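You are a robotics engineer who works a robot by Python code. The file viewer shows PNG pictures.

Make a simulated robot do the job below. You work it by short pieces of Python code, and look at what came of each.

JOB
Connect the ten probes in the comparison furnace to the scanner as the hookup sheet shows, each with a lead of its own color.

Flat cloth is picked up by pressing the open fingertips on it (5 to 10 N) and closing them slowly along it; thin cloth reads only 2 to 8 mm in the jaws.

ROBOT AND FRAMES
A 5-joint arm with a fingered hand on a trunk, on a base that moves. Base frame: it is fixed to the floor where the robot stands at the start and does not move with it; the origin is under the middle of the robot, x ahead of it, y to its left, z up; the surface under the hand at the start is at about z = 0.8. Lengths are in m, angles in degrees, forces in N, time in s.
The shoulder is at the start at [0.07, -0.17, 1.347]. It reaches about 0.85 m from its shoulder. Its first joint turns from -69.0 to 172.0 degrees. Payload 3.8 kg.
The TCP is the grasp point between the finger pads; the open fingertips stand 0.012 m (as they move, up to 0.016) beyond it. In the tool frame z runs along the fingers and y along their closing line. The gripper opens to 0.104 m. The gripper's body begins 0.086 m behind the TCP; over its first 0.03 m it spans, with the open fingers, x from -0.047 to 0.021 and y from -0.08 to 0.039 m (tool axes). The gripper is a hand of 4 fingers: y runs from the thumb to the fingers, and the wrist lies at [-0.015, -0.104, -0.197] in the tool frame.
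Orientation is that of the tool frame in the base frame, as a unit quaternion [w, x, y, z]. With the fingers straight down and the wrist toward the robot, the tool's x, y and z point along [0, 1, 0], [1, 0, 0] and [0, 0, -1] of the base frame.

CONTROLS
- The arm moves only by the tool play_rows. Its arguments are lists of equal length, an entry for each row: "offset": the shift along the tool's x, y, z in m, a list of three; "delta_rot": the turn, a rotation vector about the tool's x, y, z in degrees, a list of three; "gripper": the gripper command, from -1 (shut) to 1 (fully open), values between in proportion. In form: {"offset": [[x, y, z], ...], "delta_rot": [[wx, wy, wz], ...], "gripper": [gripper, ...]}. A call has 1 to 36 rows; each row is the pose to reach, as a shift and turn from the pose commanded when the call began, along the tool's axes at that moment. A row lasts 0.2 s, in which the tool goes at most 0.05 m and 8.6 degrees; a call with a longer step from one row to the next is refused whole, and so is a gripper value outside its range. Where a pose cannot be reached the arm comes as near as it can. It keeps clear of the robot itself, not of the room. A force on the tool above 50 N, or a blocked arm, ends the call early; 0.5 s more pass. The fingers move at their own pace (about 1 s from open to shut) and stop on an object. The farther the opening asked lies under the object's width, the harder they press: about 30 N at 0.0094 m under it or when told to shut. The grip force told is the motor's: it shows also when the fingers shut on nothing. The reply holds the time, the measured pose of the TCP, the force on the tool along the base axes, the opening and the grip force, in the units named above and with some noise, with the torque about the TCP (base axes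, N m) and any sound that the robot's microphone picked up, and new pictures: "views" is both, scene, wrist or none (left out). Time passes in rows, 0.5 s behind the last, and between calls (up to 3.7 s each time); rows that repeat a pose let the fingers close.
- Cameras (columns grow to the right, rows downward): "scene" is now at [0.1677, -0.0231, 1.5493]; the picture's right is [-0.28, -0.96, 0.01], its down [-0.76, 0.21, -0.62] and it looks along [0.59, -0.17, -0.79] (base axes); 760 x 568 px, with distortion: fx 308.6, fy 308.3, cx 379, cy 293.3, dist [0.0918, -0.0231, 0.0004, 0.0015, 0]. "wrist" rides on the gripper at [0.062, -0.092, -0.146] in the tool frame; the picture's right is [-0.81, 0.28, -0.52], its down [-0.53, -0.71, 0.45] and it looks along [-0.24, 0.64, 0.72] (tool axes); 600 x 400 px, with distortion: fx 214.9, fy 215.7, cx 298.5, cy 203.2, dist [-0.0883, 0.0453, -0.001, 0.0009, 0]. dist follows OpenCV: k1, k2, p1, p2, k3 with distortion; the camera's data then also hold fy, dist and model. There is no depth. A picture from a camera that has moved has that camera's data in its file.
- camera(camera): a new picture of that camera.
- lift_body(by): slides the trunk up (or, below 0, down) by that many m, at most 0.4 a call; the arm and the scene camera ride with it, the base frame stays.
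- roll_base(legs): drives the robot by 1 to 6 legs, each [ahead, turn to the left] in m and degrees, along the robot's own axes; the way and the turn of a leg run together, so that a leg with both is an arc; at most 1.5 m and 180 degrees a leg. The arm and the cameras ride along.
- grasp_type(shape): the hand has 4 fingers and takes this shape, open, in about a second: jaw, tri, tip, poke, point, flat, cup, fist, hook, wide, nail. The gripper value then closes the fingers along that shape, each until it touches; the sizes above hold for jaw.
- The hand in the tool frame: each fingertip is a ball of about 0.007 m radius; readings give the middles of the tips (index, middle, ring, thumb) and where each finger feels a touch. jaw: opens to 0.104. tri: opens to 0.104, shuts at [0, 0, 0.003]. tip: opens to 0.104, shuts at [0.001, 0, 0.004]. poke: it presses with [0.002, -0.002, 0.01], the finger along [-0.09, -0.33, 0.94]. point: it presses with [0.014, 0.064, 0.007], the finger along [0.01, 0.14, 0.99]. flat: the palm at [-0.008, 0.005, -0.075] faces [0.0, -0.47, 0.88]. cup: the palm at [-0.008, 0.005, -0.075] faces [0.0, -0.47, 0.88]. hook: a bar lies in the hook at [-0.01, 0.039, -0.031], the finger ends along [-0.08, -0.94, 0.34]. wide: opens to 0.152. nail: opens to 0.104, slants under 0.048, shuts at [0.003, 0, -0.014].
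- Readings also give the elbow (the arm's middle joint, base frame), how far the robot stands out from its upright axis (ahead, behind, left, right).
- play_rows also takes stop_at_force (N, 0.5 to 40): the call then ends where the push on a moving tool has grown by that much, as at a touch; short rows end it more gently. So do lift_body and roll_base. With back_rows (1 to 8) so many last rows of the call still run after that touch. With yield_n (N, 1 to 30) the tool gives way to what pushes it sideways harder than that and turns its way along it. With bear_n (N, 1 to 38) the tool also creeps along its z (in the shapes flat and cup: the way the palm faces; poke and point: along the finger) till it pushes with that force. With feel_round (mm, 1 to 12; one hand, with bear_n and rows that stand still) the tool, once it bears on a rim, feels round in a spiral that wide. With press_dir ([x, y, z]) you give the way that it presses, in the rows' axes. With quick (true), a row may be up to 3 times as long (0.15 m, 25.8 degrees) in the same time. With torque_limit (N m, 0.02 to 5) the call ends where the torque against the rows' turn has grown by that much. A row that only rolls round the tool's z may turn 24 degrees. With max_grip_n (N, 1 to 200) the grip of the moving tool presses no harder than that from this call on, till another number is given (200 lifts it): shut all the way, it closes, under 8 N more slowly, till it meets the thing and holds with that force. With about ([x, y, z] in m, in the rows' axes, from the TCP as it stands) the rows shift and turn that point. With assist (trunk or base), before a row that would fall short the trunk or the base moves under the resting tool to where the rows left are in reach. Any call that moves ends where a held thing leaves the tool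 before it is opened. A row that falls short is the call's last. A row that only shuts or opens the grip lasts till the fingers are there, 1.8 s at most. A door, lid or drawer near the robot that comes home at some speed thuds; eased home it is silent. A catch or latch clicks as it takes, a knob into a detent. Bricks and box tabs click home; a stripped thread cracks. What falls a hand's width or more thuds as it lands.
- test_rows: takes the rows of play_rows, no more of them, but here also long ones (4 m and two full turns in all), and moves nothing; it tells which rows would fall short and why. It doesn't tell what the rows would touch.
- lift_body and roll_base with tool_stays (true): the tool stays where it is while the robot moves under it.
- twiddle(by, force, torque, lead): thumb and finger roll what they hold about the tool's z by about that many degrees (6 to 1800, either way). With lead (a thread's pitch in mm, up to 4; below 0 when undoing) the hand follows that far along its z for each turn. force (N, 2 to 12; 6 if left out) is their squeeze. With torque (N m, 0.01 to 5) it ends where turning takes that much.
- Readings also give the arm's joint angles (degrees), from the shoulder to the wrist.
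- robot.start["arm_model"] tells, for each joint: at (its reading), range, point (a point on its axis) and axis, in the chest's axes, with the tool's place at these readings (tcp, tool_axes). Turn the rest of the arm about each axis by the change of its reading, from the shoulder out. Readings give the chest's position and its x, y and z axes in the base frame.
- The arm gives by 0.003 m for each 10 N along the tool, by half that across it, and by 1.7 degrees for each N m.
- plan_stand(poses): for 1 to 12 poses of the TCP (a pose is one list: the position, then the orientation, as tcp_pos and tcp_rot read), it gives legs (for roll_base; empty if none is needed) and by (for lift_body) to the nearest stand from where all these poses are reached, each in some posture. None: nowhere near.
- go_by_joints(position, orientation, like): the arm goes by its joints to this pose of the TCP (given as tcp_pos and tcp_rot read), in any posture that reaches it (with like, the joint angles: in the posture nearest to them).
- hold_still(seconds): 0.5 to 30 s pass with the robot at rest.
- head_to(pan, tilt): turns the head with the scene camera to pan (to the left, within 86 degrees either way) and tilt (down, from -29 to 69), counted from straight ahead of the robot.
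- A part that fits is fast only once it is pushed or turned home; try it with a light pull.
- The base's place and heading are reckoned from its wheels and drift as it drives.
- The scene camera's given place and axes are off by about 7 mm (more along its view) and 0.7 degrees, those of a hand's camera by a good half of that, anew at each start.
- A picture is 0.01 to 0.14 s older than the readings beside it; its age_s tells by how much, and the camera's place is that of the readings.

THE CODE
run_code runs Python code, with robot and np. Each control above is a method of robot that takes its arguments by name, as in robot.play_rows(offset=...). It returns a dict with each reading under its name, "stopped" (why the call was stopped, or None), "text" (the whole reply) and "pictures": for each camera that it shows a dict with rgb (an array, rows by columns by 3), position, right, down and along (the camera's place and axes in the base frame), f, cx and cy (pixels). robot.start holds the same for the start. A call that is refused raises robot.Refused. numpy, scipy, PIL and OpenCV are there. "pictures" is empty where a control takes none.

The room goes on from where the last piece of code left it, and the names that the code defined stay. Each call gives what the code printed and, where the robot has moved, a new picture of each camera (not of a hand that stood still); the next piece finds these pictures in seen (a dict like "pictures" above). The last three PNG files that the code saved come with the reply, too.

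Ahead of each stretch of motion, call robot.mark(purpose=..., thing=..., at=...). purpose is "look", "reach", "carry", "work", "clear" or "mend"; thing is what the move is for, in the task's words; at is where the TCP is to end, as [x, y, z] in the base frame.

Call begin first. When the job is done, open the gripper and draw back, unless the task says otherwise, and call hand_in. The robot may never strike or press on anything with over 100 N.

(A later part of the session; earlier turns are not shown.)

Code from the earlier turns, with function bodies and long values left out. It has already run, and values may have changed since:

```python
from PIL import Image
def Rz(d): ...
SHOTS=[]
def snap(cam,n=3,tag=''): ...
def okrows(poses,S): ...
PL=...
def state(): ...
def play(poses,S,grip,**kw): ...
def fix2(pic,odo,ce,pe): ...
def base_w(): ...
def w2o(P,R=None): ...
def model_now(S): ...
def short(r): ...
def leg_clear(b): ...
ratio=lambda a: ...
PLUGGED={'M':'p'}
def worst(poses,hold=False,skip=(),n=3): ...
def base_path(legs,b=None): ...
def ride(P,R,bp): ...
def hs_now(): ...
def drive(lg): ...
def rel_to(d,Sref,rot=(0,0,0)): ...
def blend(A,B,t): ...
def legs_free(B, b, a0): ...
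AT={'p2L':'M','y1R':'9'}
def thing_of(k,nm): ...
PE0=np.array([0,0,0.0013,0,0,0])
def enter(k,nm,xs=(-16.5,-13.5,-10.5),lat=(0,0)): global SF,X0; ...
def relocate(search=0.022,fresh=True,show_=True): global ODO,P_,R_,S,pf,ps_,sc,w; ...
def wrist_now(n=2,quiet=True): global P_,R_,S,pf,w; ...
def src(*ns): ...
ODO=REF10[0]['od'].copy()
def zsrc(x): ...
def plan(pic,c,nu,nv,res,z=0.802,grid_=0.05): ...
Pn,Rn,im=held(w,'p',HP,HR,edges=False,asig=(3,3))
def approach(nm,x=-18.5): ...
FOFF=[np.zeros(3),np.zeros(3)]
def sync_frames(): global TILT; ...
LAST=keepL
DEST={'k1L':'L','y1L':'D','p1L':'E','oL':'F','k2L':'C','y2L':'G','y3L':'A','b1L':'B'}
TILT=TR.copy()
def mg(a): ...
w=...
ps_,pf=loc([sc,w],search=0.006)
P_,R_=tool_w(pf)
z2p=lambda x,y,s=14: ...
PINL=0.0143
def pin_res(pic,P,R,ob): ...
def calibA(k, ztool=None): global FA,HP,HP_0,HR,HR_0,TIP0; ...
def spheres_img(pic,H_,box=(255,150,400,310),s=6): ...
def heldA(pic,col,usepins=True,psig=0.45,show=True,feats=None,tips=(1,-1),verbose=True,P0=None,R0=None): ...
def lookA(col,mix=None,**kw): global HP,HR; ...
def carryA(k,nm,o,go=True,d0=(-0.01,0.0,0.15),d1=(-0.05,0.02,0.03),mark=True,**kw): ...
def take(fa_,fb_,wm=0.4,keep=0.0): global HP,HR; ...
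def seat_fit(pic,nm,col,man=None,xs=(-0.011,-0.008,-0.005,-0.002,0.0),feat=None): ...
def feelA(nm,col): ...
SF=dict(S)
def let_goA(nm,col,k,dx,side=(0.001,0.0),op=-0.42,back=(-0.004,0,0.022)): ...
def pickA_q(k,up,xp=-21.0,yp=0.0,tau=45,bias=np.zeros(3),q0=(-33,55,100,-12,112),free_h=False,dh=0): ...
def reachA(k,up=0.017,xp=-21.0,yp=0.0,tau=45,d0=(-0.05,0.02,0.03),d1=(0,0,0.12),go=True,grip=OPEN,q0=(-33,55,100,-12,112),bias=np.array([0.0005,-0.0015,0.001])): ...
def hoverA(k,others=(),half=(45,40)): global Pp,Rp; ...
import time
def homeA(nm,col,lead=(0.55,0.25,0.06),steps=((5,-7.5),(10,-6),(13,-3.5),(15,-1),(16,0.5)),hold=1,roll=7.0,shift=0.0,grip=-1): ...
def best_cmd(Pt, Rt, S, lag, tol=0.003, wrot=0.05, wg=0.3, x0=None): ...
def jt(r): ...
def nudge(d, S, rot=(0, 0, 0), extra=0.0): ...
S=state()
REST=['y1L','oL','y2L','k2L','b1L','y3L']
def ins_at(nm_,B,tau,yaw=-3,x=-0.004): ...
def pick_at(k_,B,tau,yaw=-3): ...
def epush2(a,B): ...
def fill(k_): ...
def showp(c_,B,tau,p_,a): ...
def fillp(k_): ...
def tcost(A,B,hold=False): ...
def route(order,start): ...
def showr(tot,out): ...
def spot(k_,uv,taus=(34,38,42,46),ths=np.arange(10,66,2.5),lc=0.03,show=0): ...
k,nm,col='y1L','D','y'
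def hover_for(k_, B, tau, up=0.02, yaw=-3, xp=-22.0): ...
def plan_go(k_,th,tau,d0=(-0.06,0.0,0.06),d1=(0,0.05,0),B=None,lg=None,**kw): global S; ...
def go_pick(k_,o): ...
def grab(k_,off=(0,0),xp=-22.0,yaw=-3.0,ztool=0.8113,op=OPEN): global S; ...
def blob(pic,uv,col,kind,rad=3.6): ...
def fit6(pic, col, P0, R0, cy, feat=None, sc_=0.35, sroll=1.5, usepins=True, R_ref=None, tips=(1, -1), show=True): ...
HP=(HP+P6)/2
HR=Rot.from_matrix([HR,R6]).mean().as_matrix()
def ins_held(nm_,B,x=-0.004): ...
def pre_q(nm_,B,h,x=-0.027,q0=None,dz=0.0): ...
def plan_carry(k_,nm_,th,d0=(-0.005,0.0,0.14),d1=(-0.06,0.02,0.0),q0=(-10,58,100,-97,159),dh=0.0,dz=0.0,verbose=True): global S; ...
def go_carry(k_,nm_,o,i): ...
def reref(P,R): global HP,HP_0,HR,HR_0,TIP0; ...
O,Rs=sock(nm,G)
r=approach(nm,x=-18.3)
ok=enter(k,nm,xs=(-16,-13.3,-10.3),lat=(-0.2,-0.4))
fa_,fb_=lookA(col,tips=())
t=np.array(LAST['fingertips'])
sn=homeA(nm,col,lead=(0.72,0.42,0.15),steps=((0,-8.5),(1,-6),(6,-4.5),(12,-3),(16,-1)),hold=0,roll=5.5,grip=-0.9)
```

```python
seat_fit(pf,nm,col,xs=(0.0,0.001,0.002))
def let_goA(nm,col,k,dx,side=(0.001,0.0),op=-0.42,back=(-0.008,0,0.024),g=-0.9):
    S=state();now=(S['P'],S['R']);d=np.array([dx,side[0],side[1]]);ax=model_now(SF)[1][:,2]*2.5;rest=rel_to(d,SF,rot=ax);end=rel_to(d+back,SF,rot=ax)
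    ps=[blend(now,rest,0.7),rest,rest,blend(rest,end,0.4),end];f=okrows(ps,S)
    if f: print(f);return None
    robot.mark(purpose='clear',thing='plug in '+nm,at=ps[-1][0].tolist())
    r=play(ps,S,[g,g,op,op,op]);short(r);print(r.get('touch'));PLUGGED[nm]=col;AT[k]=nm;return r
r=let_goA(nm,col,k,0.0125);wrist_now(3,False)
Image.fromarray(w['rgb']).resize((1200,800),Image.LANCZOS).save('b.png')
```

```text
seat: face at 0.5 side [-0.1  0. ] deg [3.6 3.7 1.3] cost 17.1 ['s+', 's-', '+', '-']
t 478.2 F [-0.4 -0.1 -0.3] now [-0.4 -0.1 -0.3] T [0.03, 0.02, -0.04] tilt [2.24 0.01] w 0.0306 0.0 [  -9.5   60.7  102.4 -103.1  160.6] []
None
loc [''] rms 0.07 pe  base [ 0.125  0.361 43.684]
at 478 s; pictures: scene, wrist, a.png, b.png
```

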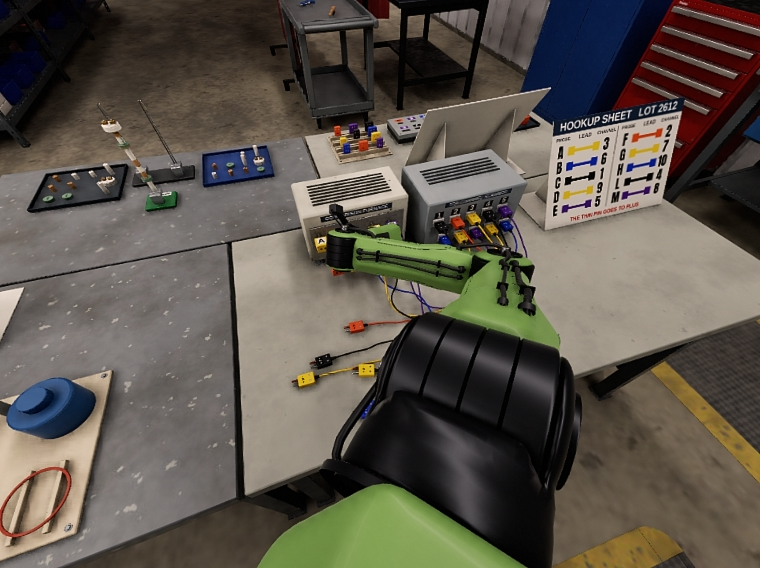

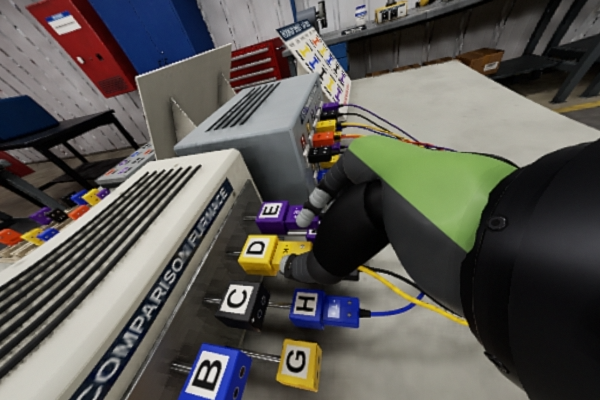

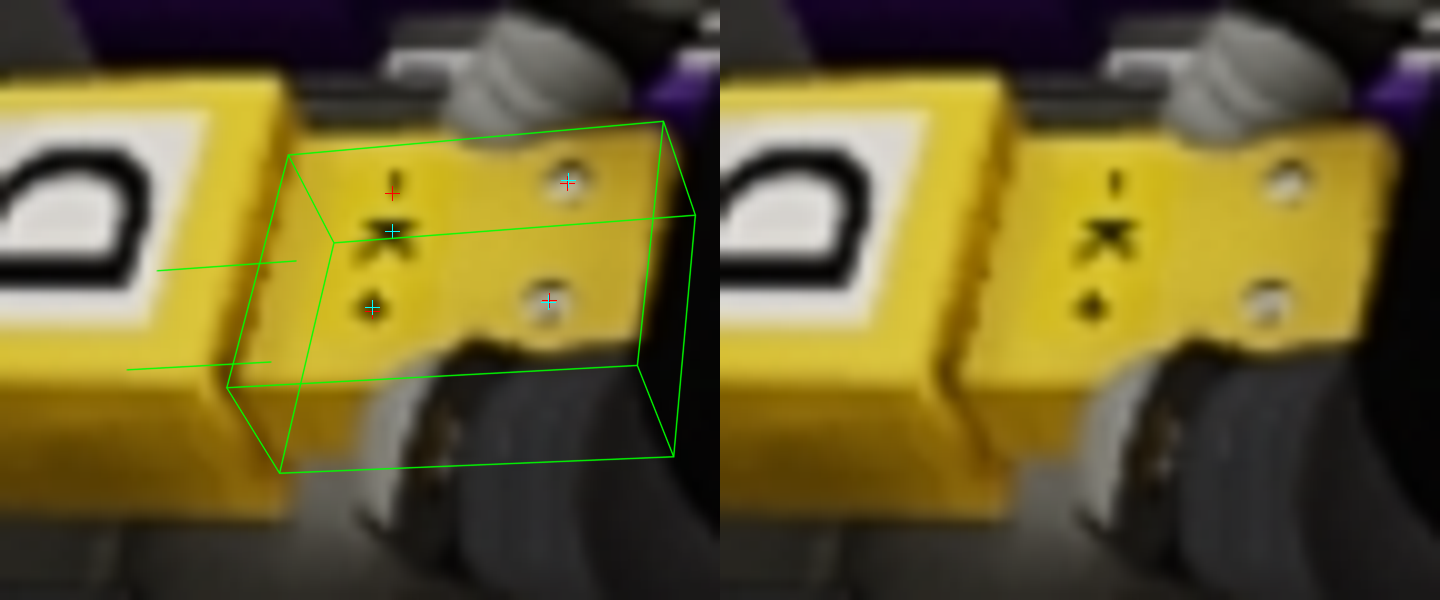

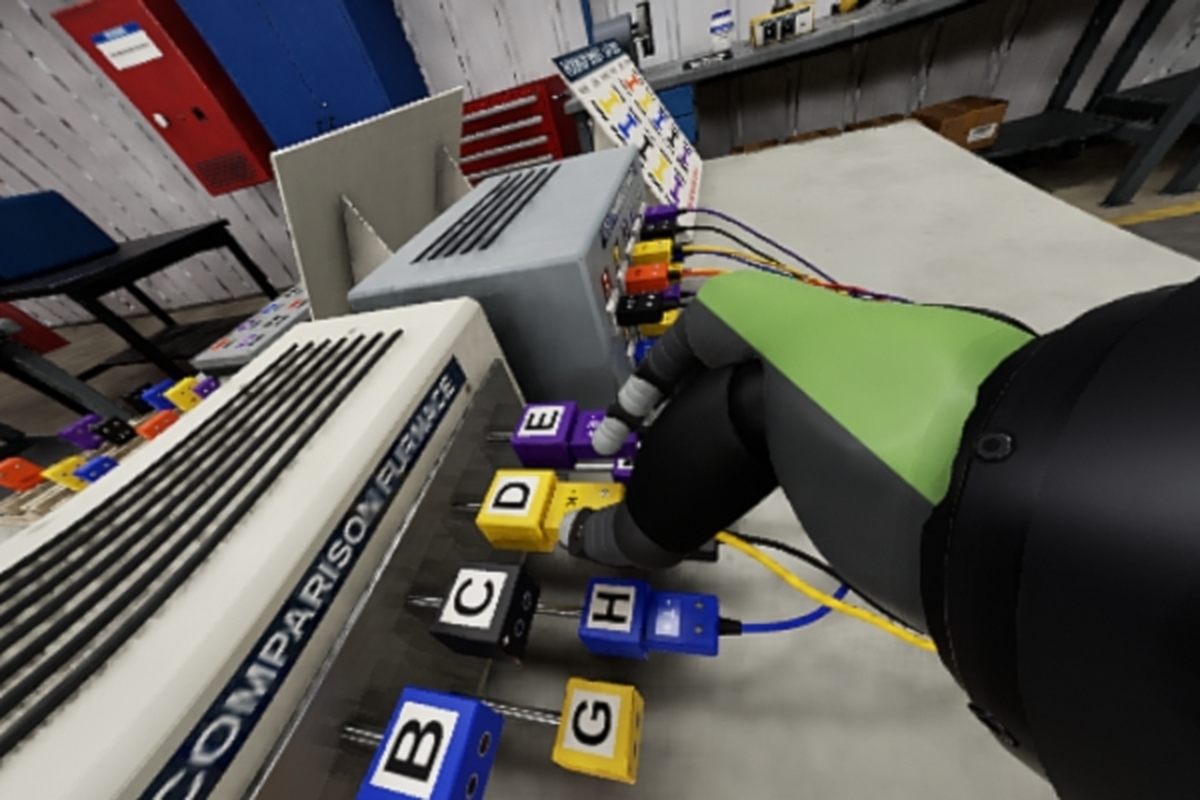

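```python
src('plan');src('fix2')
scs=[s_ for s_ in SHOTS[-40:] if s_['cam']=='scene'];print([(s_['id'],s_['read']['clock']) for s_ in scs])
sc=snap('scene',4);pc=fix2(sc,ODO,None,PE0)
im=plan(pc,(0.68,0.22),0.5,0.56,0.0005,0.811) if True else None
print(type(im),getattr(im,'shape',None))
```

```text
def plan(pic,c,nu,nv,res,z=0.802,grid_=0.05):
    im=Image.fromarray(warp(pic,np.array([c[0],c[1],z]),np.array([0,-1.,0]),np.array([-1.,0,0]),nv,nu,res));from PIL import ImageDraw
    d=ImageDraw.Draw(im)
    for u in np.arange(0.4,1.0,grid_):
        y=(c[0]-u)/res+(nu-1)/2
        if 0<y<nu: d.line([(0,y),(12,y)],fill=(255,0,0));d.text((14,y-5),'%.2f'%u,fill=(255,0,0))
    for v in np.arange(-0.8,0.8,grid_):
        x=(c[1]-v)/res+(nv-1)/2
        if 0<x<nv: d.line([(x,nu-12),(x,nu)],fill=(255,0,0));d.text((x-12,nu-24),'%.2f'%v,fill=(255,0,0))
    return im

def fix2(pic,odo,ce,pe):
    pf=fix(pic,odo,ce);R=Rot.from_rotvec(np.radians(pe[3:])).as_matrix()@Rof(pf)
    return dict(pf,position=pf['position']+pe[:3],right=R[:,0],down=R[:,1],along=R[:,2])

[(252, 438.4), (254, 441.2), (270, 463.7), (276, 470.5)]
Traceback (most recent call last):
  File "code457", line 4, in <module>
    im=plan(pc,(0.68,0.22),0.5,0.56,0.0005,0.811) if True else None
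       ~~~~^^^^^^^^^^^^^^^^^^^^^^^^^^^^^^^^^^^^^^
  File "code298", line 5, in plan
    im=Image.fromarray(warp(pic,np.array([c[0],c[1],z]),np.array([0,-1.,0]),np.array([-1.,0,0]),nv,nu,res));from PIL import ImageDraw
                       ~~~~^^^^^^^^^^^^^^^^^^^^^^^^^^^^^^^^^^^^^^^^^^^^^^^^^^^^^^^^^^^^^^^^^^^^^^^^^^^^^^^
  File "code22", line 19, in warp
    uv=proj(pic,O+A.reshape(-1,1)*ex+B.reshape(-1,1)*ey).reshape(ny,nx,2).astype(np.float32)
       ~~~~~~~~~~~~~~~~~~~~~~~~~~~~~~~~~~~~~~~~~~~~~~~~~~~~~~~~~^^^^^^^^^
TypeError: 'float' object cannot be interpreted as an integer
at 478 s; pictures: none, as the robot has not moved
```

```python
def planmark(pic,c=(0.68,0.22),nu=900,nv=1000,res=0.00055,z=0.8125,ks=None):
    from PIL import ImageDraw
    im=plan(pic,c,nu,nv,res,z);d=ImageDraw.Draw(im);px=lambda P:((c[1]-P[1])/res+(nv-1)/2,(c[0]-P[0])/res+(nu-1)/2)
    for k_ in (ks or [k_ for k_ in REST if k_ not in AT]):
        u,v,psi=PL[k_];C=[np.array([u,v,0])+Rz(psi)@np.array([a,b_,0]) for a,b_ in ((0.0175,0.0125),(0.0175,-0.0125),(-0.0175,-0.0125),(-0.0175,0.0125),(0.0175,0.0125))];d.line([px(P) for P in C],fill=(0,255,0));d.text(px(C[0]),k_,fill=(255,255,255))
    return im
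a_=planmark(pc);b_=planmark(SHOTS[276]|SHOTS[276]['pose'] if 'pose' in SHOTS[276] else pc)
Image.fromarray(np.hstack([np.array(a_),np.array(b_)])).save('a.png')
```

```text
at 478 s; pictures: a.png
```

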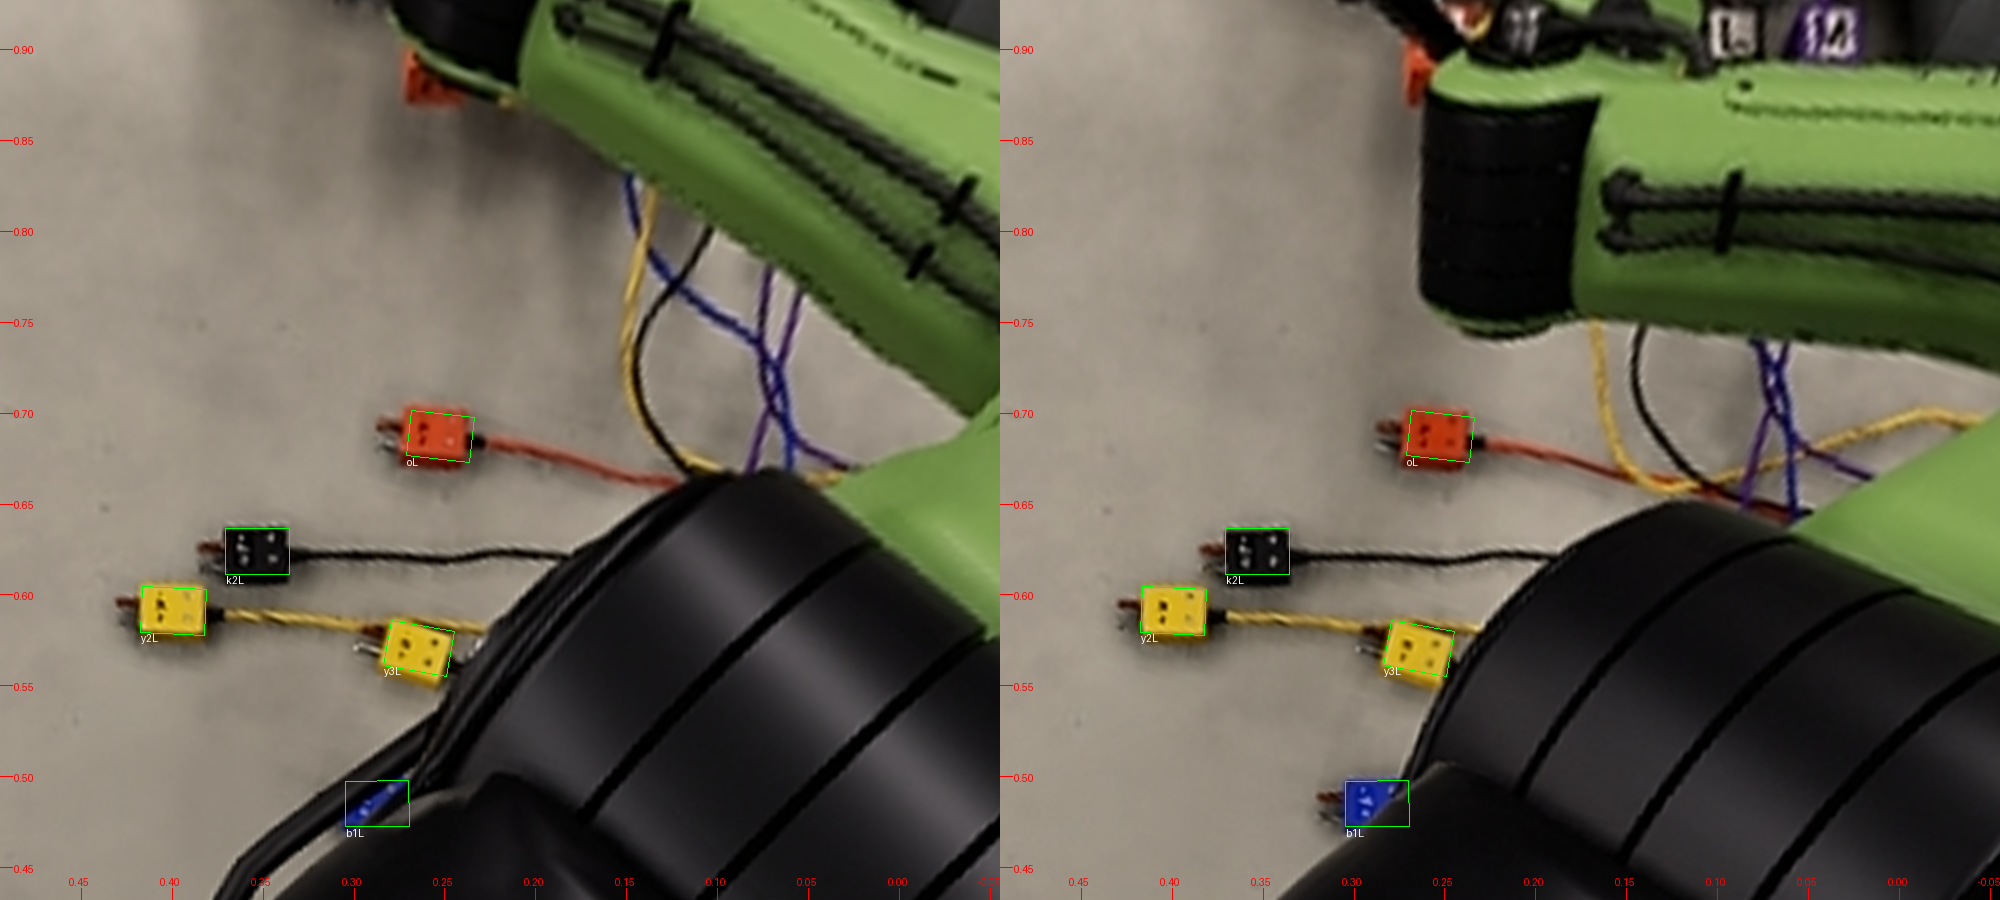

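```python
print(TILT,np.array(FOFF)*1e3,base_w(),hs_now())
FOFF_now=[f_.copy() for f_ in FOFF];FOFF[1]=np.array([-0.0003,-0.0002,0.0028])
def spot(k_,uv,taus=(40,43,46),ths=np.arange(20,71,2.5),lc=0.03,show=0,elim=30,h0=1.265):
    out=[];ths=[th for th in ths if leg_clear(np.array([uv[0],uv[1],th]))>=lc]
    for tau in taus:
        I=[];Pk=[]
        for th in ths:
            B=(uv[0],uv[1],th)
            if th>=27:
                for a in ins_at(DEST[k_],B,tau):
                    a['epush']=epush2(a,B);a['mg']=mg(a)
                    if a['ep']<0.021 and a['epush']<elim and a['mg']>6: I.append((th,a))
            for a in pick_at(k_,B,tau):
                if a['ep']<0.021 and mg(a)>6: Pk.append((th,a))
        for t1,p_ in Pk:
            for t2,a in I:
                dh=abs(p_['h']-a['h']);c_=max(0,a['epush']-23)*0.5+max(0,14-a['mg'])*0.6+max(0,p_['ep']*1e3-16)*0.8+max(0,10-mg(p_))*0.5+max(0,0.2-ratio(p_))*30+abs(tau-44)*0.08+(0.7+10*dh)*(dh>0.012)+(2.5+0.1*abs(t1-t2))*(t1!=t2)+abs(p_['h']-h0)*5
                out.append((c_,(float(t1),float(t2)),tau,p_,a))
    out.sort(key=lambda x:x[0])
    for x in out[:show]: showp(*x)
    return out
t0=time.time();SP={}
for uv in [(0.125,0.361),(0.09,0.33),(0.07,0.31),(0.05,0.29),(0.03,0.27),(0.06,0.33),(0.04,0.315),(0.02,0.31),(0.04,0.345),(0.01,0.33),(0.07,0.36),(0.04,0.38),(0.07,0.40),(0.10,0.42)]:
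    row=[]
    for k_ in REST[1:]:
        o_=spot(k_,uv);SP[k_,uv]=o_[:5];row.append('%s %.1f %s' %(k_,o_[0][0],o_[0][1]) if o_ else k_+' -')
    print(uv,'%.1f'%sum(SP[k_,uv][0][0] if SP[k_,uv] else 20 for k_ in REST[1:]),' | '.join(row))
print(time.time()-t0)
```

```text
[2.2483 0.0063] [[ 0.4303 -2.1477  0.0986]
 [ 0.6207 -2.5414  2.3301]] [ 0.1246  0.3608 43.6837] 1.2656
(0.125, 0.361) 67.3 oL - | y2L 14.1 (37.5, 50.0) | k2L 7.8 (37.5, 47.5) | b1L 11.1 (27.5, 52.5) | y3L 14.2 (25.0, 57.5)
(0.09, 0.33) 49.8 oL 10.6 (37.5, 57.5) | y2L 8.8 (40.0, 52.5) | k2L 7.3 (42.5, 50.0) | b1L 10.2 (32.5, 55.0) | y3L 12.9 (30.0, 60.0)
(0.07, 0.31) 57.1 oL 10.4 (40.0, 60.0) | y2L 14.8 (42.5, 55.0) | k2L 7.6 (45.0, 52.5) | b1L 10.5 (32.5, 57.5) | y3L 13.7 (32.5, 62.5)
(0.05, 0.29) 57.8 oL 10.1 (42.5, 60.0) | y2L 14.4 (42.5, 55.0) | k2L 8.2 (47.5, 55.0) | b1L 10.1 (35.0, 60.0) | y3L 15.0 (35.0, 62.5)
(0.03, 0.27) 50.2 oL 8.5 (42.5, 62.5) | y2L 12.1 (45.0, 57.5) | k2L 8.1 (47.5, 55.0) | b1L 8.6 (37.5, 62.5) | y3L 12.9 (35.0, 65.0)
(0.06, 0.33) 40.7 oL 8.4 (40.0, 57.5) | y2L 7.0 (42.5, 52.5) | k2L 6.9 (42.5, 50.0) | b1L 8.8 (32.5, 55.0) | y3L 9.5 (30.0, 60.0)
(0.04, 0.315) 45.1 oL 9.8 (40.0, 60.0) | y2L 9.8 (45.0, 52.5) | k2L 7.3 (45.0, 52.5) | b1L 8.7 (35.0, 57.5) | y3L 9.5 (32.5, 62.5)
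(0.02, 0.31) 50.0 oL 7.4 (42.5, 60.0) | y2L - | k2L 6.1 (45.0, 52.5) | b1L 8.0 (35.0, 57.5) | y3L 8.6 (35.0, 62.5)
(0.04, 0.345) 42.4 oL 8.7 (40.0, 55.0) | y2L 7.5 (45.0, 50.0) | k2L 7.0 (42.5, 50.0) | b1L 9.0 (32.5, 55.0) | y3L 10.2 (30.0, 57.5)
(0.01, 0.33) 37.2 oL 6.5 (42.5, 57.5) | y2L 8.7 (45.0, 55.0) | k2L 6.8 (45.0, 52.5) | b1L 7.8 (32.5, 55.0) | y3L 7.5 (32.5, 60.0)
(0.07, 0.36) 46.2 oL 8.5 (37.5, 55.0) | y2L 11.0 (42.5, 50.0) | k2L 7.2 (40.0, 47.5) | b1L 8.6 (30.0, 52.5) | y3L 11.0 (27.5, 57.5)
(0.04, 0.38) 35.5 oL 6.5 (37.5, 52.5) | y2L 5.6 (40.0, 47.5) | k2L 6.7 (45.0, 45.0) | b1L 8.9 (27.5, 50.0) | y3L 7.8 (27.5, 55.0)
(0.07, 0.4) 36.7 oL 7.5 (35.0, 50.0) | y2L 5.1 (37.5, 45.0) | k2L 6.0 (42.5, 42.5) | b1L 8.7 (27.5, 47.5) | y3L 9.4 (25.0, 52.5)
(0.1, 0.42) 37.7 oL 8.3 (32.5, 47.5) | y2L 5.2 (35.0, 42.5) | k2L 5.5 (40.0, 40.0) | b1L 8.8 (25.0, 45.0) | y3L 9.9 (22.5, 50.0)
37.422730445861816
at 478 s; pictures: none, as the robot has not moved
```

```python
for uv in [(0.01,0.33),(0.04,0.38),(0.07,0.40),(0.06,0.33)]:
    print(uv)
    for k_ in REST[1:]: print(k_,end=' ');showp(*SP[k_,uv][0])
for uv in [(0.0,0.35),(0.02,0.36),(0.02,0.39),(0.05,0.42),(0.0,0.38),(-0.02,0.33)]:
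    row=[]
    for k_ in REST[1:]:
        o_=spot(k_,uv);SP[k_,uv]=o_[:5];row.append('%s %.1f %s' %(k_,o_[0][0],o_[0][1]) if o_ else k_+' -')
    print(uv,'%.1f'%sum(SP[k_,uv][0][0] if SP[k_,uv] else 20 for k_ in REST[1:]),' | '.join(row))
```

```text
(0.01, 0.33)
oL   6.5 (42.5, 57.5) 46 pick h 1.26 e 15 m 36 r 0.25 [-30.  62.  90.  -8. 124.] | ins h 1.19 e 13/24 m 14 [   3.   58.   86. -101.  157.]
y2L   8.7 (45.0, 55.0) 46 pick h 1.14 e 12 m 16 r 0.20 [-31.  71. 128. -46. 132.] | ins h 1.22 e 17/27 m 13 [ -2.  57.  83. -94. 159.]
k2L   6.8 (45.0, 52.5) 46 pick h 1.23 e 3 m 34 r 0.27 [-31.  59. 108. -23. 119.] | ins h 1.23 e 19/29 m 23 [  8.  60.  78. -92. 149.]
b1L   7.8 (32.5, 55.0) 46 pick h 1.24 e 8 m 21 r 0.24 [-39.  48. 123. -25. 101.] | ins h 1.17 e 14/26 m 14 [  14.   61.   82. -101.  146.]
y3L   7.5 (32.5, 60.0) 46 pick h 1.22 e 3 m 26 r 0.30 [-32.  54. 118. -32. 113.] | ins h 1.20 e 14/25 m 14 [  11.   60.   79. -101.  151.]
(0.04, 0.38)
oL   6.5 (37.5, 52.5) 46 pick h 1.26 e 14 m 34 r 0.22 [-32.  62.  91.  -5. 122.] | ins h 1.19 e 14/24 m 13 [  -2.   58.   93. -102.  158.]
y2L   5.6 (40.0, 47.5) 46 pick h 1.21 e 5 m 22 r 0.32 [-31.  53. 122. -36. 112.] | ins h 1.18 e 14/25 m 16 [ -1.  58.  94. -99. 154.]
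k2L   6.7 (45.0, 45.0) 46 pick h 1.36 e 17 m 37 r 0.49 [-28.  41.  85.  -3. 101.] | ins h 1.18 e 17/29 m 17 [ 12.  60.  89. -98. 142.]
b1L   8.9 (27.5, 50.0) 46 pick h 1.25 e 8 m 23 r 0.19 [-43.  50. 121. -17.  99.] | ins h 1.20 e 17/28 m 15 [   8.   59.   88. -100.  148.]
y3L   7.8 (27.5, 55.0) 46 pick h 1.24 e 3 m 28 r 0.26 [-35.  54. 116. -24. 110.] | ins h 1.23 e 17/28 m 14 [   5.   59.   86. -101.  153.]
(0.07, 0.4)
oL   7.5 (35.0, 50.0) 46 pick h 1.28 e 14 m 33 r 0.24 [-33.  59.  91.  -3. 118.] | ins h 1.20 e 13/23 m 11 [  -6.   58.   99. -104.  160.]
y2L   5.1 (37.5, 45.0) 43 pick h 1.20 e 8 m 17 r 0.31 [-34.  53. 127. -40. 109.] | ins h 1.20 e 16/26 m 15 [  -3.   56.   97. -100.  153.]
k2L   6.0 (42.5, 42.5) 46 pick h 1.37 e 15 m 35 r 0.49 [-30.  39.  87.  -1.  98.] | ins h 1.20 e 18/29 m 17 [  6.  59.  94. -98. 146.]
b1L   8.7 (27.5, 47.5) 46 pick h 1.30 e 4 m 20 r 0.25 [-46.  43. 113.  -8.  92.] | ins h 1.22 e 17/28 m 14 [   3.   59.   94. -101.  151.]
y3L   9.4 (25.0, 52.5) 43 pick h 1.25 e 4 m 26 r 0.26 [-37.  53. 118. -26. 106.] | ins h 1.26 e 19/30 m 13 [   2.   56.   90. -102.  153.]
(0.06, 0.33)
oL   8.4 (40.0, 57.5) 40 pick h 1.26 e 8 m 31 r 0.27 [-33.  62. 102. -21. 120.] | ins h 1.26 e 19/29 m 13 [  -3.   52.   88. -102.  159.]
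y2L   7.0 (42.5, 52.5) 43 pick h 1.29 e 13 m 32 r 0.85 [-24.  29. 112. -35.  87.] | ins h 1.22 e 16/26 m 13 [  -4.   55.   93. -102.  159.]
k2L   6.9 (42.5, 50.0) 46 pick h 1.24 e 1 m 31 r 0.34 [-31.  51. 113. -27. 109.] | ins h 1.23 e 17/28 m 15 [   3.   59.   91. -100.  153.]
b1L   8.8 (32.5, 55.0) 46 pick h 1.28 e 6 m 23 r 0.34 [-43.  35. 119. -19.  88.] | ins h 1.25 e 17/28 m 13 [   1.   58.   89. -102.  157.]
y3L   9.5 (30.0, 60.0) 46 pick h 1.25 e 1 m 25 r 0.42 [-33.  42. 119. -30.  99.] | ins h 1.26 e 17/27 m 11 [   0.   57.   87. -103.  161.]
(0.0, 0.35) 37.6 oL 8.0 (40.0, 57.5) | y2L 6.6 (45.0, 52.5) | k2L 7.4 (45.0, 50.0) | b1L 8.3 (32.5, 55.0) | y3L 7.3 (32.5, 60.0)
(0.02, 0.36) 35.5 oL 6.4 (40.0, 55.0) | y2L 5.8 (42.5, 50.0) | k2L 7.3 (42.5, 47.5) | b1L 8.5 (30.0, 52.5) | y3L 7.5 (30.0, 57.5)
(0.02, 0.39) 37.3 oL 7.2 (37.5, 52.5) | y2L 6.2 (40.0, 47.5) | k2L 6.5 (45.0, 45.0) | b1L 9.3 (30.0, 50.0) | y3L 8.0 (27.5, 55.0)
(0.05, 0.42) 51.9 oL 7.6 (35.0, 47.5) | y2L 6.1 (37.5, 45.0) | k2L - | b1L 9.6 (27.5, 45.0) | y3L 8.7 (25.0, 52.5)
(0.0, 0.38) 40.9 oL 9.0 (37.5, 55.0) | y2L 7.1 (42.5, 50.0) | k2L 8.0 (42.5, 47.5) | b1L 8.9 (30.0, 52.5) | y3L 7.9 (30.0, 57.5)
(-0.02, 0.33) 34.5 oL 7.6 (42.5, 60.0) | y2L 6.6 (47.5, 55.0) | k2L 6.1 (47.5, 52.5) | b1L 7.1 (32.5, 57.5) | y3L 7.0 (35.0, 62.5)
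at 478 s; pictures: none, as the robot has not moved
```

```python
for uv in [(0.01,0.345),(-0.01,0.32),(-0.02,0.28),(0.0,0.242),(-0.03,0.213)]:
    tot=0;print(uv)
    for k_ in REST[1:]:
        o_=spot(k_,uv,taus=(42,44,46,48),ths=np.arange(26,74,2.0),h0=1.24);SP[k_,uv]=o_[:8];print(k_,end=' ')
        if o_: showp(*o_[0]);tot+=o_[0][0]
        else: print('-');tot+=20
    print('  total',tot)
```

```text
(0.01, 0.345)
oL   6.7 (42.0, 56.0) 46 pick h 1.27 e 16 m 36 r 0.25 [-30.  62.  87.  -6. 123.] | ins h 1.18 e 13/24 m 14 [   3.   58.   87. -101.  156.]
y2L   5.3 (44.0, 52.0) 48 pick h 1.22 e 0 m 28 r 0.39 [-28.  50. 116. -34. 113.] | ins h 1.17 e 13/24 m 16 [  1.  60.  88. -98. 156.]
k2L   6.9 (44.0, 50.0) 48 pick h 1.25 e 6 m 35 r 0.29 [-30.  56. 103. -17. 117.] | ins h 1.18 e 16/27 m 19 [ 12.  61.  83. -96. 146.]
b1L   7.6 (32.0, 54.0) 48 pick h 1.26 e 5 m 26 r 0.24 [-40.  47. 117. -17. 100.] | ins h 1.17 e 14/25 m 15 [  12.   62.   83. -100.  148.]
y3L   7.3 (32.0, 60.0) 46 pick h 1.24 e 0 m 30 r 0.32 [-32.  52. 114. -27. 111.] | ins h 1.24 e 17/27 m 18 [  7.  59.  76. -96. 154.]
  total 33.85283253937098
(-0.01, 0.32)
oL   6.8 (44.0, 60.0) 46 pick h 1.25 e 16 m 36 r 0.22 [-30.  65.  89.  -9. 128.] | ins h 1.20 e 15/26 m 14 [  3.  58.  79. -97. 158.]
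y2L   7.1 (46.0, 56.0) 48 pick h 1.14 e 10 m 19 r 0.19 [-30.  71. 125. -43. 135.] | ins h 1.19 e 14/25 m 13 [  1.  59.  81. -94. 159.]
k2L   6.1 (46.0, 54.0) 46 pick h 1.21 e 2 m 34 r 0.21 [-31.  65. 108. -25. 126.] | ins h 1.21 e 18/28 m 24 [ 12.  60.  74. -91. 147.]
b1L   6.9 (34.0, 58.0) 48 pick h 1.24 e 6 m 24 r 0.24 [-38.  49. 120. -23. 104.] | ins h 1.20 e 14/24 m 20 [ 11.  62.  76. -95. 151.]
y3L   5.8 (34.0, 62.0) 46 pick h 1.20 e 5 m 25 r 0.25 [-31.  61. 119. -34. 120.] | ins h 1.20 e 14/23 m 17 [ 13.  61.  74. -98. 150.]
  total 32.707753725653944
(-0.02, 0.28)
oL   6.5 (48.0, 62.0) 42 pick h 1.24 e 14 m 34 r 0.22 [-31.  68.  92. -17. 131.] | ins h 1.18 e 14/25 m 14 [  11.   57.   76. -101.  150.]
y2L   5.7 (52.0, 58.0) 44 pick h 1.24 e 9 m 34 r 0.60 [-22.  47. 110. -39. 110.] | ins h 1.18 e 15/26 m 17 [  9.  58.  78. -98. 151.]
k2L   5.1 (50.0, 58.0) 46 pick h 1.21 e 3 m 35 r 0.26 [-29.  64. 108. -28. 127.] | ins h 1.21 e 17/26 m 23 [ 13.  61.  71. -92. 148.]
b1L   5.8 (38.0, 62.0) 44 pick h 1.21 e 8 m 18 r 0.29 [-35.  50. 126. -36. 105.] | ins h 1.22 e 16/25 m 21 [ 15.  60.  68. -94. 148.]
y3L   5.6 (38.0, 66.0) 46 pick h 1.20 e 2 m 25 r 0.35 [-28.  55. 119. -38. 117.] | ins h 1.19 e 12/20 m 17 [ 15.  62.  70. -98. 150.]
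  total 28.751528018730482
(0.0, 0.242)
oL   6.7 (48.0, 66.0) 44 pick h 1.22 e 9 m 35 r 0.25 [-30.  67. 100. -24. 131.] | ins h 1.21 e 15/25 m 13 [   6.   56.   77. -102.  159.]
y2L   11.7 (48.0, 62.0) 48 pick h 1.32 e 20 m 46 r 0.96 [-11.  23.  92. -25.  86.] | ins h 1.19 e 12/23 m 10 [   1.   59.   83. -101.  162.]
k2L   5.3 (52.0, 60.0) 48 pick h 1.26 e 9 m 41 r 0.49 [-23.  48. 103. -27. 113.] | ins h 1.21 e 14/24 m 17 [  9.  61.  78. -98. 153.]
b1L   7.6 (42.0, 64.0) 46 pick h 1.35 e 11 m 35 r 0.92 [-29.  24. 101. -16.  82.] | ins h 1.21 e 13/23 m 14 [  12.   60.   75. -101.  152.]
y3L   7.5 (38.0, 70.0) 46 pick h 1.30 e 15 m 41 r 0.86 [-20.  29. 103. -29.  90.] | ins h 1.25 e 15/23 m 14 [  9.  59.  68. -97. 158.]
  total 38.765310176501174
(-0.03, 0.213)
oL   4.4 (52.0, 70.0) 44 pick h 1.22 e 11 m 33 r 0.23 [-30.  70.  96. -23. 136.] | ins h 1.21 e 14/23 m 14 [ 10.  57.  67. -97. 158.]
y2L   4.8 (60.0, 64.0) 42 pick h 1.21 e 9 m 30 r 0.60 [-23.  55. 114. -50. 121.] | ins h 1.18 e 14/24 m 15 [  13.   58.   72. -100.  150.]
k2L   3.7 (58.0, 64.0) 42 pick h 1.21 e 4 m 34 r 0.31 [-30.  67. 109. -37. 133.] | ins h 1.22 e 16/24 m 22 [ 18.  60.  63. -93. 145.]
b1L   6.5 (44.0, 70.0) 44 pick h 1.29 e 10 m 32 r 0.78 [-27.  30. 112. -31.  88.] | ins h 1.26 e 18/23 m 19 [ 14.  60.  57. -90. 153.]
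y3L -
  total 39.423455980330516
at 478 s; pictures: none, as the robot has not moved
```

```python
for uv in [(-0.02,0.26),(-0.04,0.25),(-0.04,0.275),(-0.03,0.295),(-0.005,0.285)]:
    tot=0;print(uv)
    for k_ in REST[1:]:
        o_=spot(k_,uv,taus=(42,44,46),ths=np.arange(34,76,2.0),h0=1.22);SP[k_,uv]=o_[:8];print(k_,end=' ')
        if o_: showp(*o_[0]);tot+=o_[0][0]
        else: print('-');tot+=20
    print('  total',tot)
```

```text
(-0.02, 0.26)
oL   5.8 (48.0, 64.0) 44 pick h 1.22 e 12 m 35 r 0.21 [-31.  69.  95. -19. 133.] | ins h 1.17 e 13/23 m 13 [  10.   58.   76. -102.  153.]
y2L   5.3 (54.0, 60.0) 44 pick h 1.22 e 6 m 29 r 0.56 [-23.  51. 115. -44. 116.] | ins h 1.18 e 15/25 m 17 [  8.  58.  77. -98. 153.]
k2L   4.8 (52.0, 60.0) 46 pick h 1.22 e 5 m 37 r 0.32 [-28.  60. 106. -29. 124.] | ins h 1.22 e 17/26 m 22 [ 12.  61.  70. -92. 150.]
b1L   5.6 (40.0, 64.0) 44 pick h 1.23 e 5 m 19 r 0.38 [-34.  45. 125. -37. 101.] | ins h 1.23 e 16/24 m 21 [ 14.  60.  67. -94. 150.]
y3L   6.6 (40.0, 70.0) 44 pick h 1.26 e 9 m 34 r 0.62 [-24.  42. 110. -35. 103.] | ins h 1.27 e 19/25 m 17 [ 12.  59.  59. -90. 155.]
  total 28.013140843223372
(-0.04, 0.25)
oL   5.5 (50.0, 66.0) 44 pick h 1.22 e 14 m 34 r 0.19 [-31.  71.  92. -18. 136.] | ins h 1.17 e 13/22 m 17 [ 12.  59.  70. -98. 153.]
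y2L   5.2 (56.0, 62.0) 44 pick h 1.23 e 9 m 34 r 0.57 [-22.  52. 110. -41. 118.] | ins h 1.18 e 15/25 m 20 [ 11.  59.  71. -95. 152.]
k2L   3.6 (54.0, 62.0) 46 pick h 1.22 e 7 m 37 r 0.31 [-27.  62. 103. -27. 127.] | ins h 1.21 e 16/23 m 24 [ 15.  62.  64. -89. 148.]
b1L   6.0 (42.0, 66.0) 44 pick h 1.24 e 2 m 23 r 0.42 [-32.  45. 121. -35. 102.] | ins h 1.21 e 15/21 m 23 [ 18.  62.  61. -92. 147.]
y3L   6.6 (42.0, 70.0) 44 pick h 1.16 e 8 m 20 r 0.23 [-31.  71. 124. -46. 134.] | ins h 1.19 e 13/17 m 19 [ 20.  63.  60. -96. 147.]
  total 26.836612752518114
(-0.04, 0.275)
oL   5.6 (48.0, 64.0) 46 pick h 1.22 e 15 m 36 r 0.20 [-29.  69.  89. -12. 134.] | ins h 1.17 e 12/22 m 18 [ 10.  60.  73. -97. 154.]
y2L   4.8 (54.0, 60.0) 44 pick h 1.18 e 3 m 27 r 0.29 [-30.  69. 117. -44. 134.] | ins h 1.19 e 16/26 m 21 [ 10.  58.  72. -94. 151.]
k2L   4.8 (52.0, 60.0) 44 pick h 1.21 e 4 m 34 r 0.22 [-31.  69. 105. -28. 132.] | ins h 1.22 e 18/26 m 27 [ 17.  61.  62. -88. 145.]
b1L   5.4 (40.0, 64.0) 42 pick h 1.22 e 7 m 19 r 0.30 [-35.  54. 125. -37. 109.] | ins h 1.22 e 17/24 m 25 [ 19.  61.  60. -90. 145.]
y3L   6.4 (40.0, 68.0) 44 pick h 1.18 e 5 m 24 r 0.25 [-31.  67. 120. -41. 129.] | ins h 1.20 e 14/19 m 21 [ 19.  62.  61. -94. 147.]
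  total 27.032418549264165
(-0.03, 0.295)
oL   5.8 (46.0, 62.0) 46 pick h 1.23 e 15 m 36 r 0.19 [-30.  69.  90. -11. 133.] | ins h 1.18 e 13/23 m 17 [  8.  59.  76. -98. 155.]
y2L   6.8 (50.0, 58.0) 46 pick h 1.14 e 8 m 22 r 0.18 [-31.  76. 122. -44. 140.] | ins h 1.18 e 15/25 m 19 [  7.  59.  76. -94. 153.]
k2L   4.6 (50.0, 56.0) 44 pick h 1.22 e 4 m 34 r 0.23 [-31.  67. 106. -26. 129.] | ins h 1.14 e 13/23 m 18 [ 23.  63.  71. -97. 137.]
b1L   6.4 (38.0, 62.0) 44 pick h 1.24 e 4 m 24 r 0.31 [-35.  49. 120. -29. 104.] | ins h 1.23 e 18/26 m 24 [ 15.  60.  64. -90. 148.]
y3L   6.4 (38.0, 66.0) 44 pick h 1.20 e 4 m 25 r 0.28 [-31.  63. 119. -38. 123.] | ins h 1.23 e 16/23 m 22 [ 16.  61.  63. -93. 149.]
  total 30.041676754060234
(-0.005, 0.285)
oL   6.3 (46.0, 62.0) 46 pick h 1.25 e 14 m 37 r 0.27 [-28.  62.  91. -13. 126.] | ins h 1.19 e 13/23 m 14 [   5.   58.   81. -101.  158.]
y2L   6.5 (52.0, 58.0) 42 pick h 1.22 e 4 m 26 r 0.53 [-26.  52. 118. -46. 115.] | ins h 1.22 e 19/29 m 19 [  6.  56.  77. -96. 153.]
k2L   5.1 (48.0, 56.0) 46 pick h 1.19 e 2 m 31 r 0.21 [-31.  68. 113. -31. 130.] | ins h 1.19 e 16/26 m 19 [ 13.  61.  77. -96. 147.]
b1L   6.3 (36.0, 60.0) 46 pick h 1.20 e 11 m 15 r 0.25 [-36.  50. 129. -35. 105.] | ins h 1.19 e 13/24 m 15 [  14.   61.   77. -100.  148.]
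y3L   6.4 (38.0, 64.0) 42 pick h 1.19 e 6 m 19 r 0.31 [-31.  61. 125. -45. 121.] | ins h 1.19 e 13/23 m 12 [  18.   60.   72. -103.  145.]
  total 30.678365192464376
at 478 s; pictures: none, as the robot has not moved
```

```python
FOFF[1]=FOFF_now[1].copy()
k,nm,col='oL','F','o';S=state();b=base_w();B=(-0.035,0.26,49.0)
for a0 in (0,-6,-11):
    lg=legs_free(B,b,a0);bp=base_path(lg);print(a0,np.round(lg,3).tolist(),'legs %.3f'%min(leg_clear(x) for x in bp),worst(ride(P_,R_,bp)),ride(P_,R_,bp)[-1][0].round(3))
lg=legs_free(B,b,0);bp=base_path(lg)
if min(leg_clear(x) for x in bp)>0.03 and worst(ride(P_,R_,bp))[0][1]>8:
    u,v,psi=PL[k];robot.mark(purpose='reach',thing=thing_of(k,nm),at=w2o(np.array([u,v,0.811])).tolist())
    r=drive(lg);relocate();sync_frames()
```

```text
0 [[-0.19, -22.813], [0.0, 28.129]] legs 0.045 [('plugD', 11, 3, 1), ('plugE', 13, 0, 1), ('probeD', 22, 3, 0)] [0.717 0.103 0.935]
-6 [[0.0, -6.0], [-0.189, -10.813], [0.0, 22.129]] legs 0.042 [('plugD', 11, 3, 1), ('plugE', 12, 3, 3), ('probeD', 22, 3, 0)] [0.717 0.103 0.935]
-11 [[0.0, -11.0], [-0.189, -0.813], [0.0, 17.129]] legs 0.042 [('plugD', 11, 3, 1), ('plugE', 12, 3, 2), ('probeD', 22, 3, 0)] [0.717 0.103 0.935]
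drove [[-0.19, -22.813], [0.0, 28.129]] None tilt [1.43 1.44] F [0.4 0.1 1.3]
loc ['A,*******', 'B,F,G,****'] rms 0.09 pe [[0.1, -0.4, -0.1, -0.1, 0.0, 0.0], [-0.1, 0.4, -0.9, 0.0, 0.0, -0.0]] base [-0.029  0.258 50.177]
tool [0.7288 0.1439 0.9239] model-seen [-2.5 -2.2 -2. ] hs 1.266 base off wheels [0.001 0.001 0.282]
frame offsets [[0.4, -2.1, 0.1], [0.7, 1.3, 4.2]]
at 482 s; pictures: scene, wrist, b.png
```

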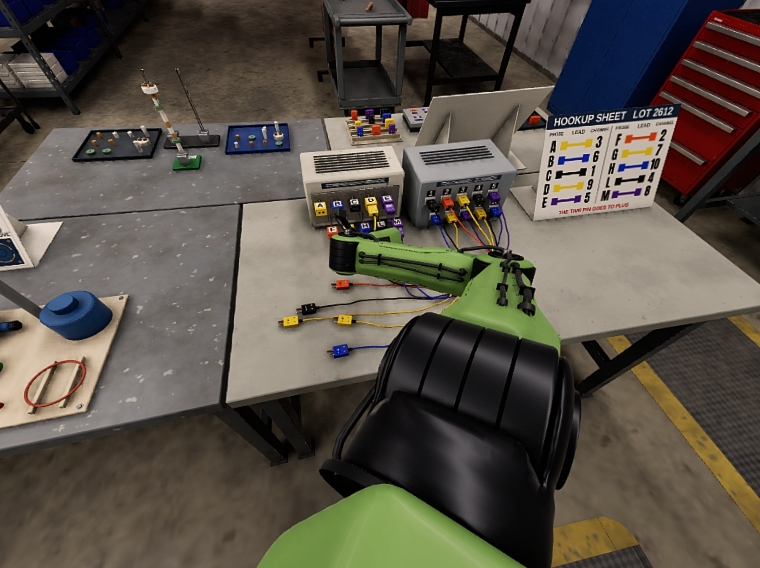

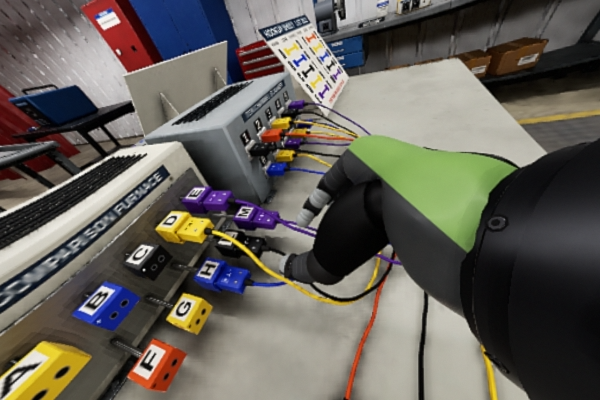

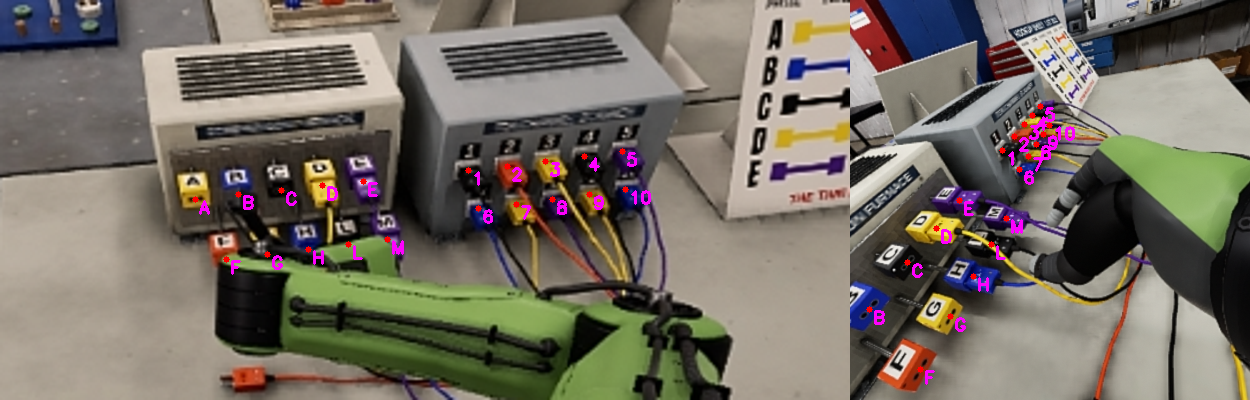

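```python
def options(k_,taus=(42,44,46),ths=(60,62,64,66),tilts=None):
    global TILT
    b=base_w();T0=TILT.copy()
    for tau in taus:
        a=pick_at(k_,b,tau);print('tau',tau,'pick',['h %.3f e %.0f m %.0f r %.2f'%(a_['h'],a_['ep']*1e3,mg(a_),ratio(a_)) for a_ in a],[a_['q'].round() for a_ in a])
        for T_ in tilts or (T0,np.array([2.24,0.0])):
            TILT=np.array(T_);s_='    lean %s'%np.round(T_,1)
            for th in ths:
                B=(b[0],b[1],th)
                for a in ins_at(DEST[k_],B,tau): s_+=' | %d: h %.3f e %.0f/%.0f m %.0f'%(th,a['h'],a['ep']*1e3,epush2(a,B),mg(a))
            print(s_)
        TILT=T0
options(k,taus=(40,42,44,46))
```

```text
tau 40 pick ['h 1.283 e 36 m 35 r 0.31'] [array([-29.,  62.,  85., -13., 125.])]
    lean [1.4 1.4] | 62: h 1.206 e 27/21 m 19 | 64: h 1.250 e 28/24 m 19 | 66: h 1.284 e 30/26 m 16
    lean [2.2 0. ] | 64: h 1.175 e 11/21 m 14 | 66: h 1.231 e 16/26 m 19
tau 42 pick ['h 1.295 e 36 m 38 r 0.34'] [array([-26.,  58.,  82.,  -9., 123.])]
    lean [1.4 1.4] | 62: h 1.195 e 27/21 m 18 | 64: h 1.240 e 28/23 m 17 | 66: h 1.273 e 29/25 m 14
    lean [2.2 0. ] | 66: h 1.220 e 14/24 m 17
tau 44 pick ['h 1.307 e 36 m 40 r 0.36'] [array([-24.,  55.,  78.,  -5., 120.])]
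    lean [1.4 1.4] | 62: h 1.182 e 26/20 m 17 | 64: h 1.228 e 27/23 m 15 | 66: h 1.262 e 28/25 m 12
    lean [2.2 0. ] | 66: h 1.209 e 12/22 m 16
tau 46 pick ['h 1.318 e 36 m 42 r 0.37'] [array([-22.,  52.,  74.,  -1., 118.])]
    lean [1.4 1.4] | 62: h 1.169 e 26/20 m 16 | 64: h 1.216 e 27/23 m 13 | 66: h 1.251 e 28/24 m 10
    lean [2.2 0. ] | 66: h 1.197 e 10/20 m 14
at 482 s; pictures: none, as the robot has not moved
```

```python
S=state();print('gap now',(Rz(ODO[2])@(S['P']-np.array(LAST['tcp_pos']))*1e3).round(1),LAST['chest axes'],LAST['stands out'])
b=base_w();T0=TILT.copy()
for k_ in ('oL','y2L','k2L'):
    for T_ in (T0,(2.24,0.0)):
        TILT=np.array(T_);print(k_,np.round(T_,1))
        for tau in (40,45):
            print('   ',tau,' | '.join('%d: h %.2f e %.0f m %.0f r %.2f'%(th,a['h'],a['ep']*1e3,mg(a),ratio(a)) for th in range(42,61,2) for a in pick_at(k_,(b[0],b[1],th),tau)))
TILT=T0
```

```text
gap now [ -5.  -11.9   5. ] [[0.805, 0.5927, -0.0251], [-0.5922, 0.8054, 0.0249], [0.035, -0.0051, 0.9994]] [0.445, 0.271, 0.31, 0.684]
oL [1.4 1.4]
    40 42: h 1.15 e 25 m 17 r 0.03 | 44: h 1.18 e 27 m 22 r 0.06 | 46: h 1.21 e 30 m 29 r 0.13 | 48: h 1.24 e 33 m 32 r 0.21 | 50: h 1.28 e 36 m 35 r 0.30 | 52: h 1.32 e 37 m 39 r 0.39 | 54: h 1.36 e 37 m 44 r 0.44 | 56: h 1.40 e 36 m 48 r 0.45 | 58: h 1.42 e 35 m 42 r 0.41 | 60: h 1.44 e 34 m 32 r 0.34
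    45 42: h 1.16 e 27 m 23 r 0.06 | 44: h 1.19 e 30 m 29 r 0.13 | 46: h 1.23 e 33 m 35 r 0.20 | 48: h 1.27 e 35 m 38 r 0.29 | 50: h 1.31 e 36 m 41 r 0.36 | 52: h 1.35 e 36 m 45 r 0.41 | 54: h 1.38 e 36 m 48 r 0.42 | 56: h 1.41 e 35 m 43 r 0.39 | 58: h 1.42 e 34 m 34 r 0.33 | 60: h 1.43 e 31 m 24 r 0.26
oL [2.2 0. ]
    40 42: h 1.12 e 5 m 10 r 0.12 | 44: h 1.14 e 5 m 15 r 0.06 | 46: h 1.17 e 6 m 21 r 0.04 | 48: h 1.19 e 9 m 26 r 0.09 | 50: h 1.23 e 12 m 31 r 0.18 | 52: h 1.27 e 17 m 34 r 0.29 | 54: h 1.32 e 22 m 39 r 0.41 | 56: h 1.37 e 28 m 45 r 0.50 | 58: h 1.42 e 32 m 46 r 0.49 | 60: h 1.44 e 35 m 36 r 0.41
    45 42: h 1.11 e 4 m 15 r 0.05 | 44: h 1.14 e 5 m 21 r 0.03 | 46: h 1.17 e 8 m 27 r 0.10 | 48: h 1.21 e 11 m 34 r 0.18 | 50: h 1.26 e 16 m 37 r 0.28 | 52: h 1.31 e 21 m 41 r 0.39 | 54: h 1.36 e 26 m 46 r 0.46 | 56: h 1.40 e 30 m 49 r 0.46 | 58: h 1.42 e 33 m 39 r 0.40 | 60: h 1.44 e 35 m 28 r 0.31
y2L [1.4 1.4]
    40 50: h 1.37 e 24 m 49 r 0.89 | 52: h 1.30 e 27 m 44 r 0.75 | 54: h 1.22 e 28 m 29 r 0.45
    45 48: h 1.08 e 9 m 4 r 0.14 | 50: h 1.12 e 14 m 16 r 0.13 | 50: h 1.34 e 26 m 51 r 0.83 | 50: h 1.43 e 24 m 45 r 0.91
y2L [2.2 0. ]
    40 42: h 1.06 e 9 m 4 r 0.64 | 50: h 1.37 e 23 m 48 r 0.89 | 52: h 1.33 e 22 m 52 r 0.84 | 54: h 1.29 e 19 m 43 r 0.77 | 56: h 1.25 e 13 m 35 r 0.66
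    45 52: h 1.30 e 18 m 48 r 0.80 | 54: h 1.23 e 10 m 34 r 0.60
k2L [1.4 1.4]
    40 44: h 1.10 e 14 m 6 r 0.14 | 46: h 1.12 e 16 m 12 r 0.09 | 48: h 1.15 e 19 m 19 r 0.08 | 50: h 1.18 e 23 m 28 r 0.14 | 52: h 1.23 e 29 m 33 r 0.27 | 54: h 1.31 e 33 m 40 r 0.50 | 56: h 1.41 e 32 m 50 r 0.67 | 58: h 1.46 e 31 m 47 r 0.63
    45 42: h 1.07 e 15 m 6 r 0.12 | 44: h 1.10 e 16 m 13 r 0.08 | 46: h 1.13 e 19 m 20 r 0.07 | 48: h 1.17 e 23 m 30 r 0.14 | 50: h 1.22 e 29 m 35 r 0.26 | 52: h 1.29 e 33 m 40 r 0.44 | 54: h 1.37 e 33 m 47 r 0.59 | 56: h 1.42 e 32 m 53 r 0.62 | 58: h 1.46 e 32 m 43 r 0.54
k2L [2.2 0. ]
    40 46: h 1.10 e 3 m 3 r 0.20 | 48: h 1.12 e 4 m 10 r 0.15 | 50: h 1.14 e 4 m 16 r 0.10 | 52: h 1.16 e 3 m 24 r 0.10 | 54: h 1.20 e 1 m 31 r 0.20 | 56: h 1.27 e 12 m 36 r 0.45 | 58: h 1.45 e 27 m 51 r 0.72
    45 44: h 1.06 e 5 m 3 r 0.16 | 46: h 1.09 e 5 m 10 r 0.12 | 48: h 1.11 e 5 m 17 r 0.08 | 50: h 1.14 e 4 m 25 r 0.10 | 52: h 1.19 e 1 m 34 r 0.21 | 54: h 1.27 e 11 m 39 r 0.43 | 56: h 1.38 e 23 m 49 r 0.67 | 58: h 1.45 e 28 m 47 r 0.63
at 482 s; pictures: scene, wrist
```

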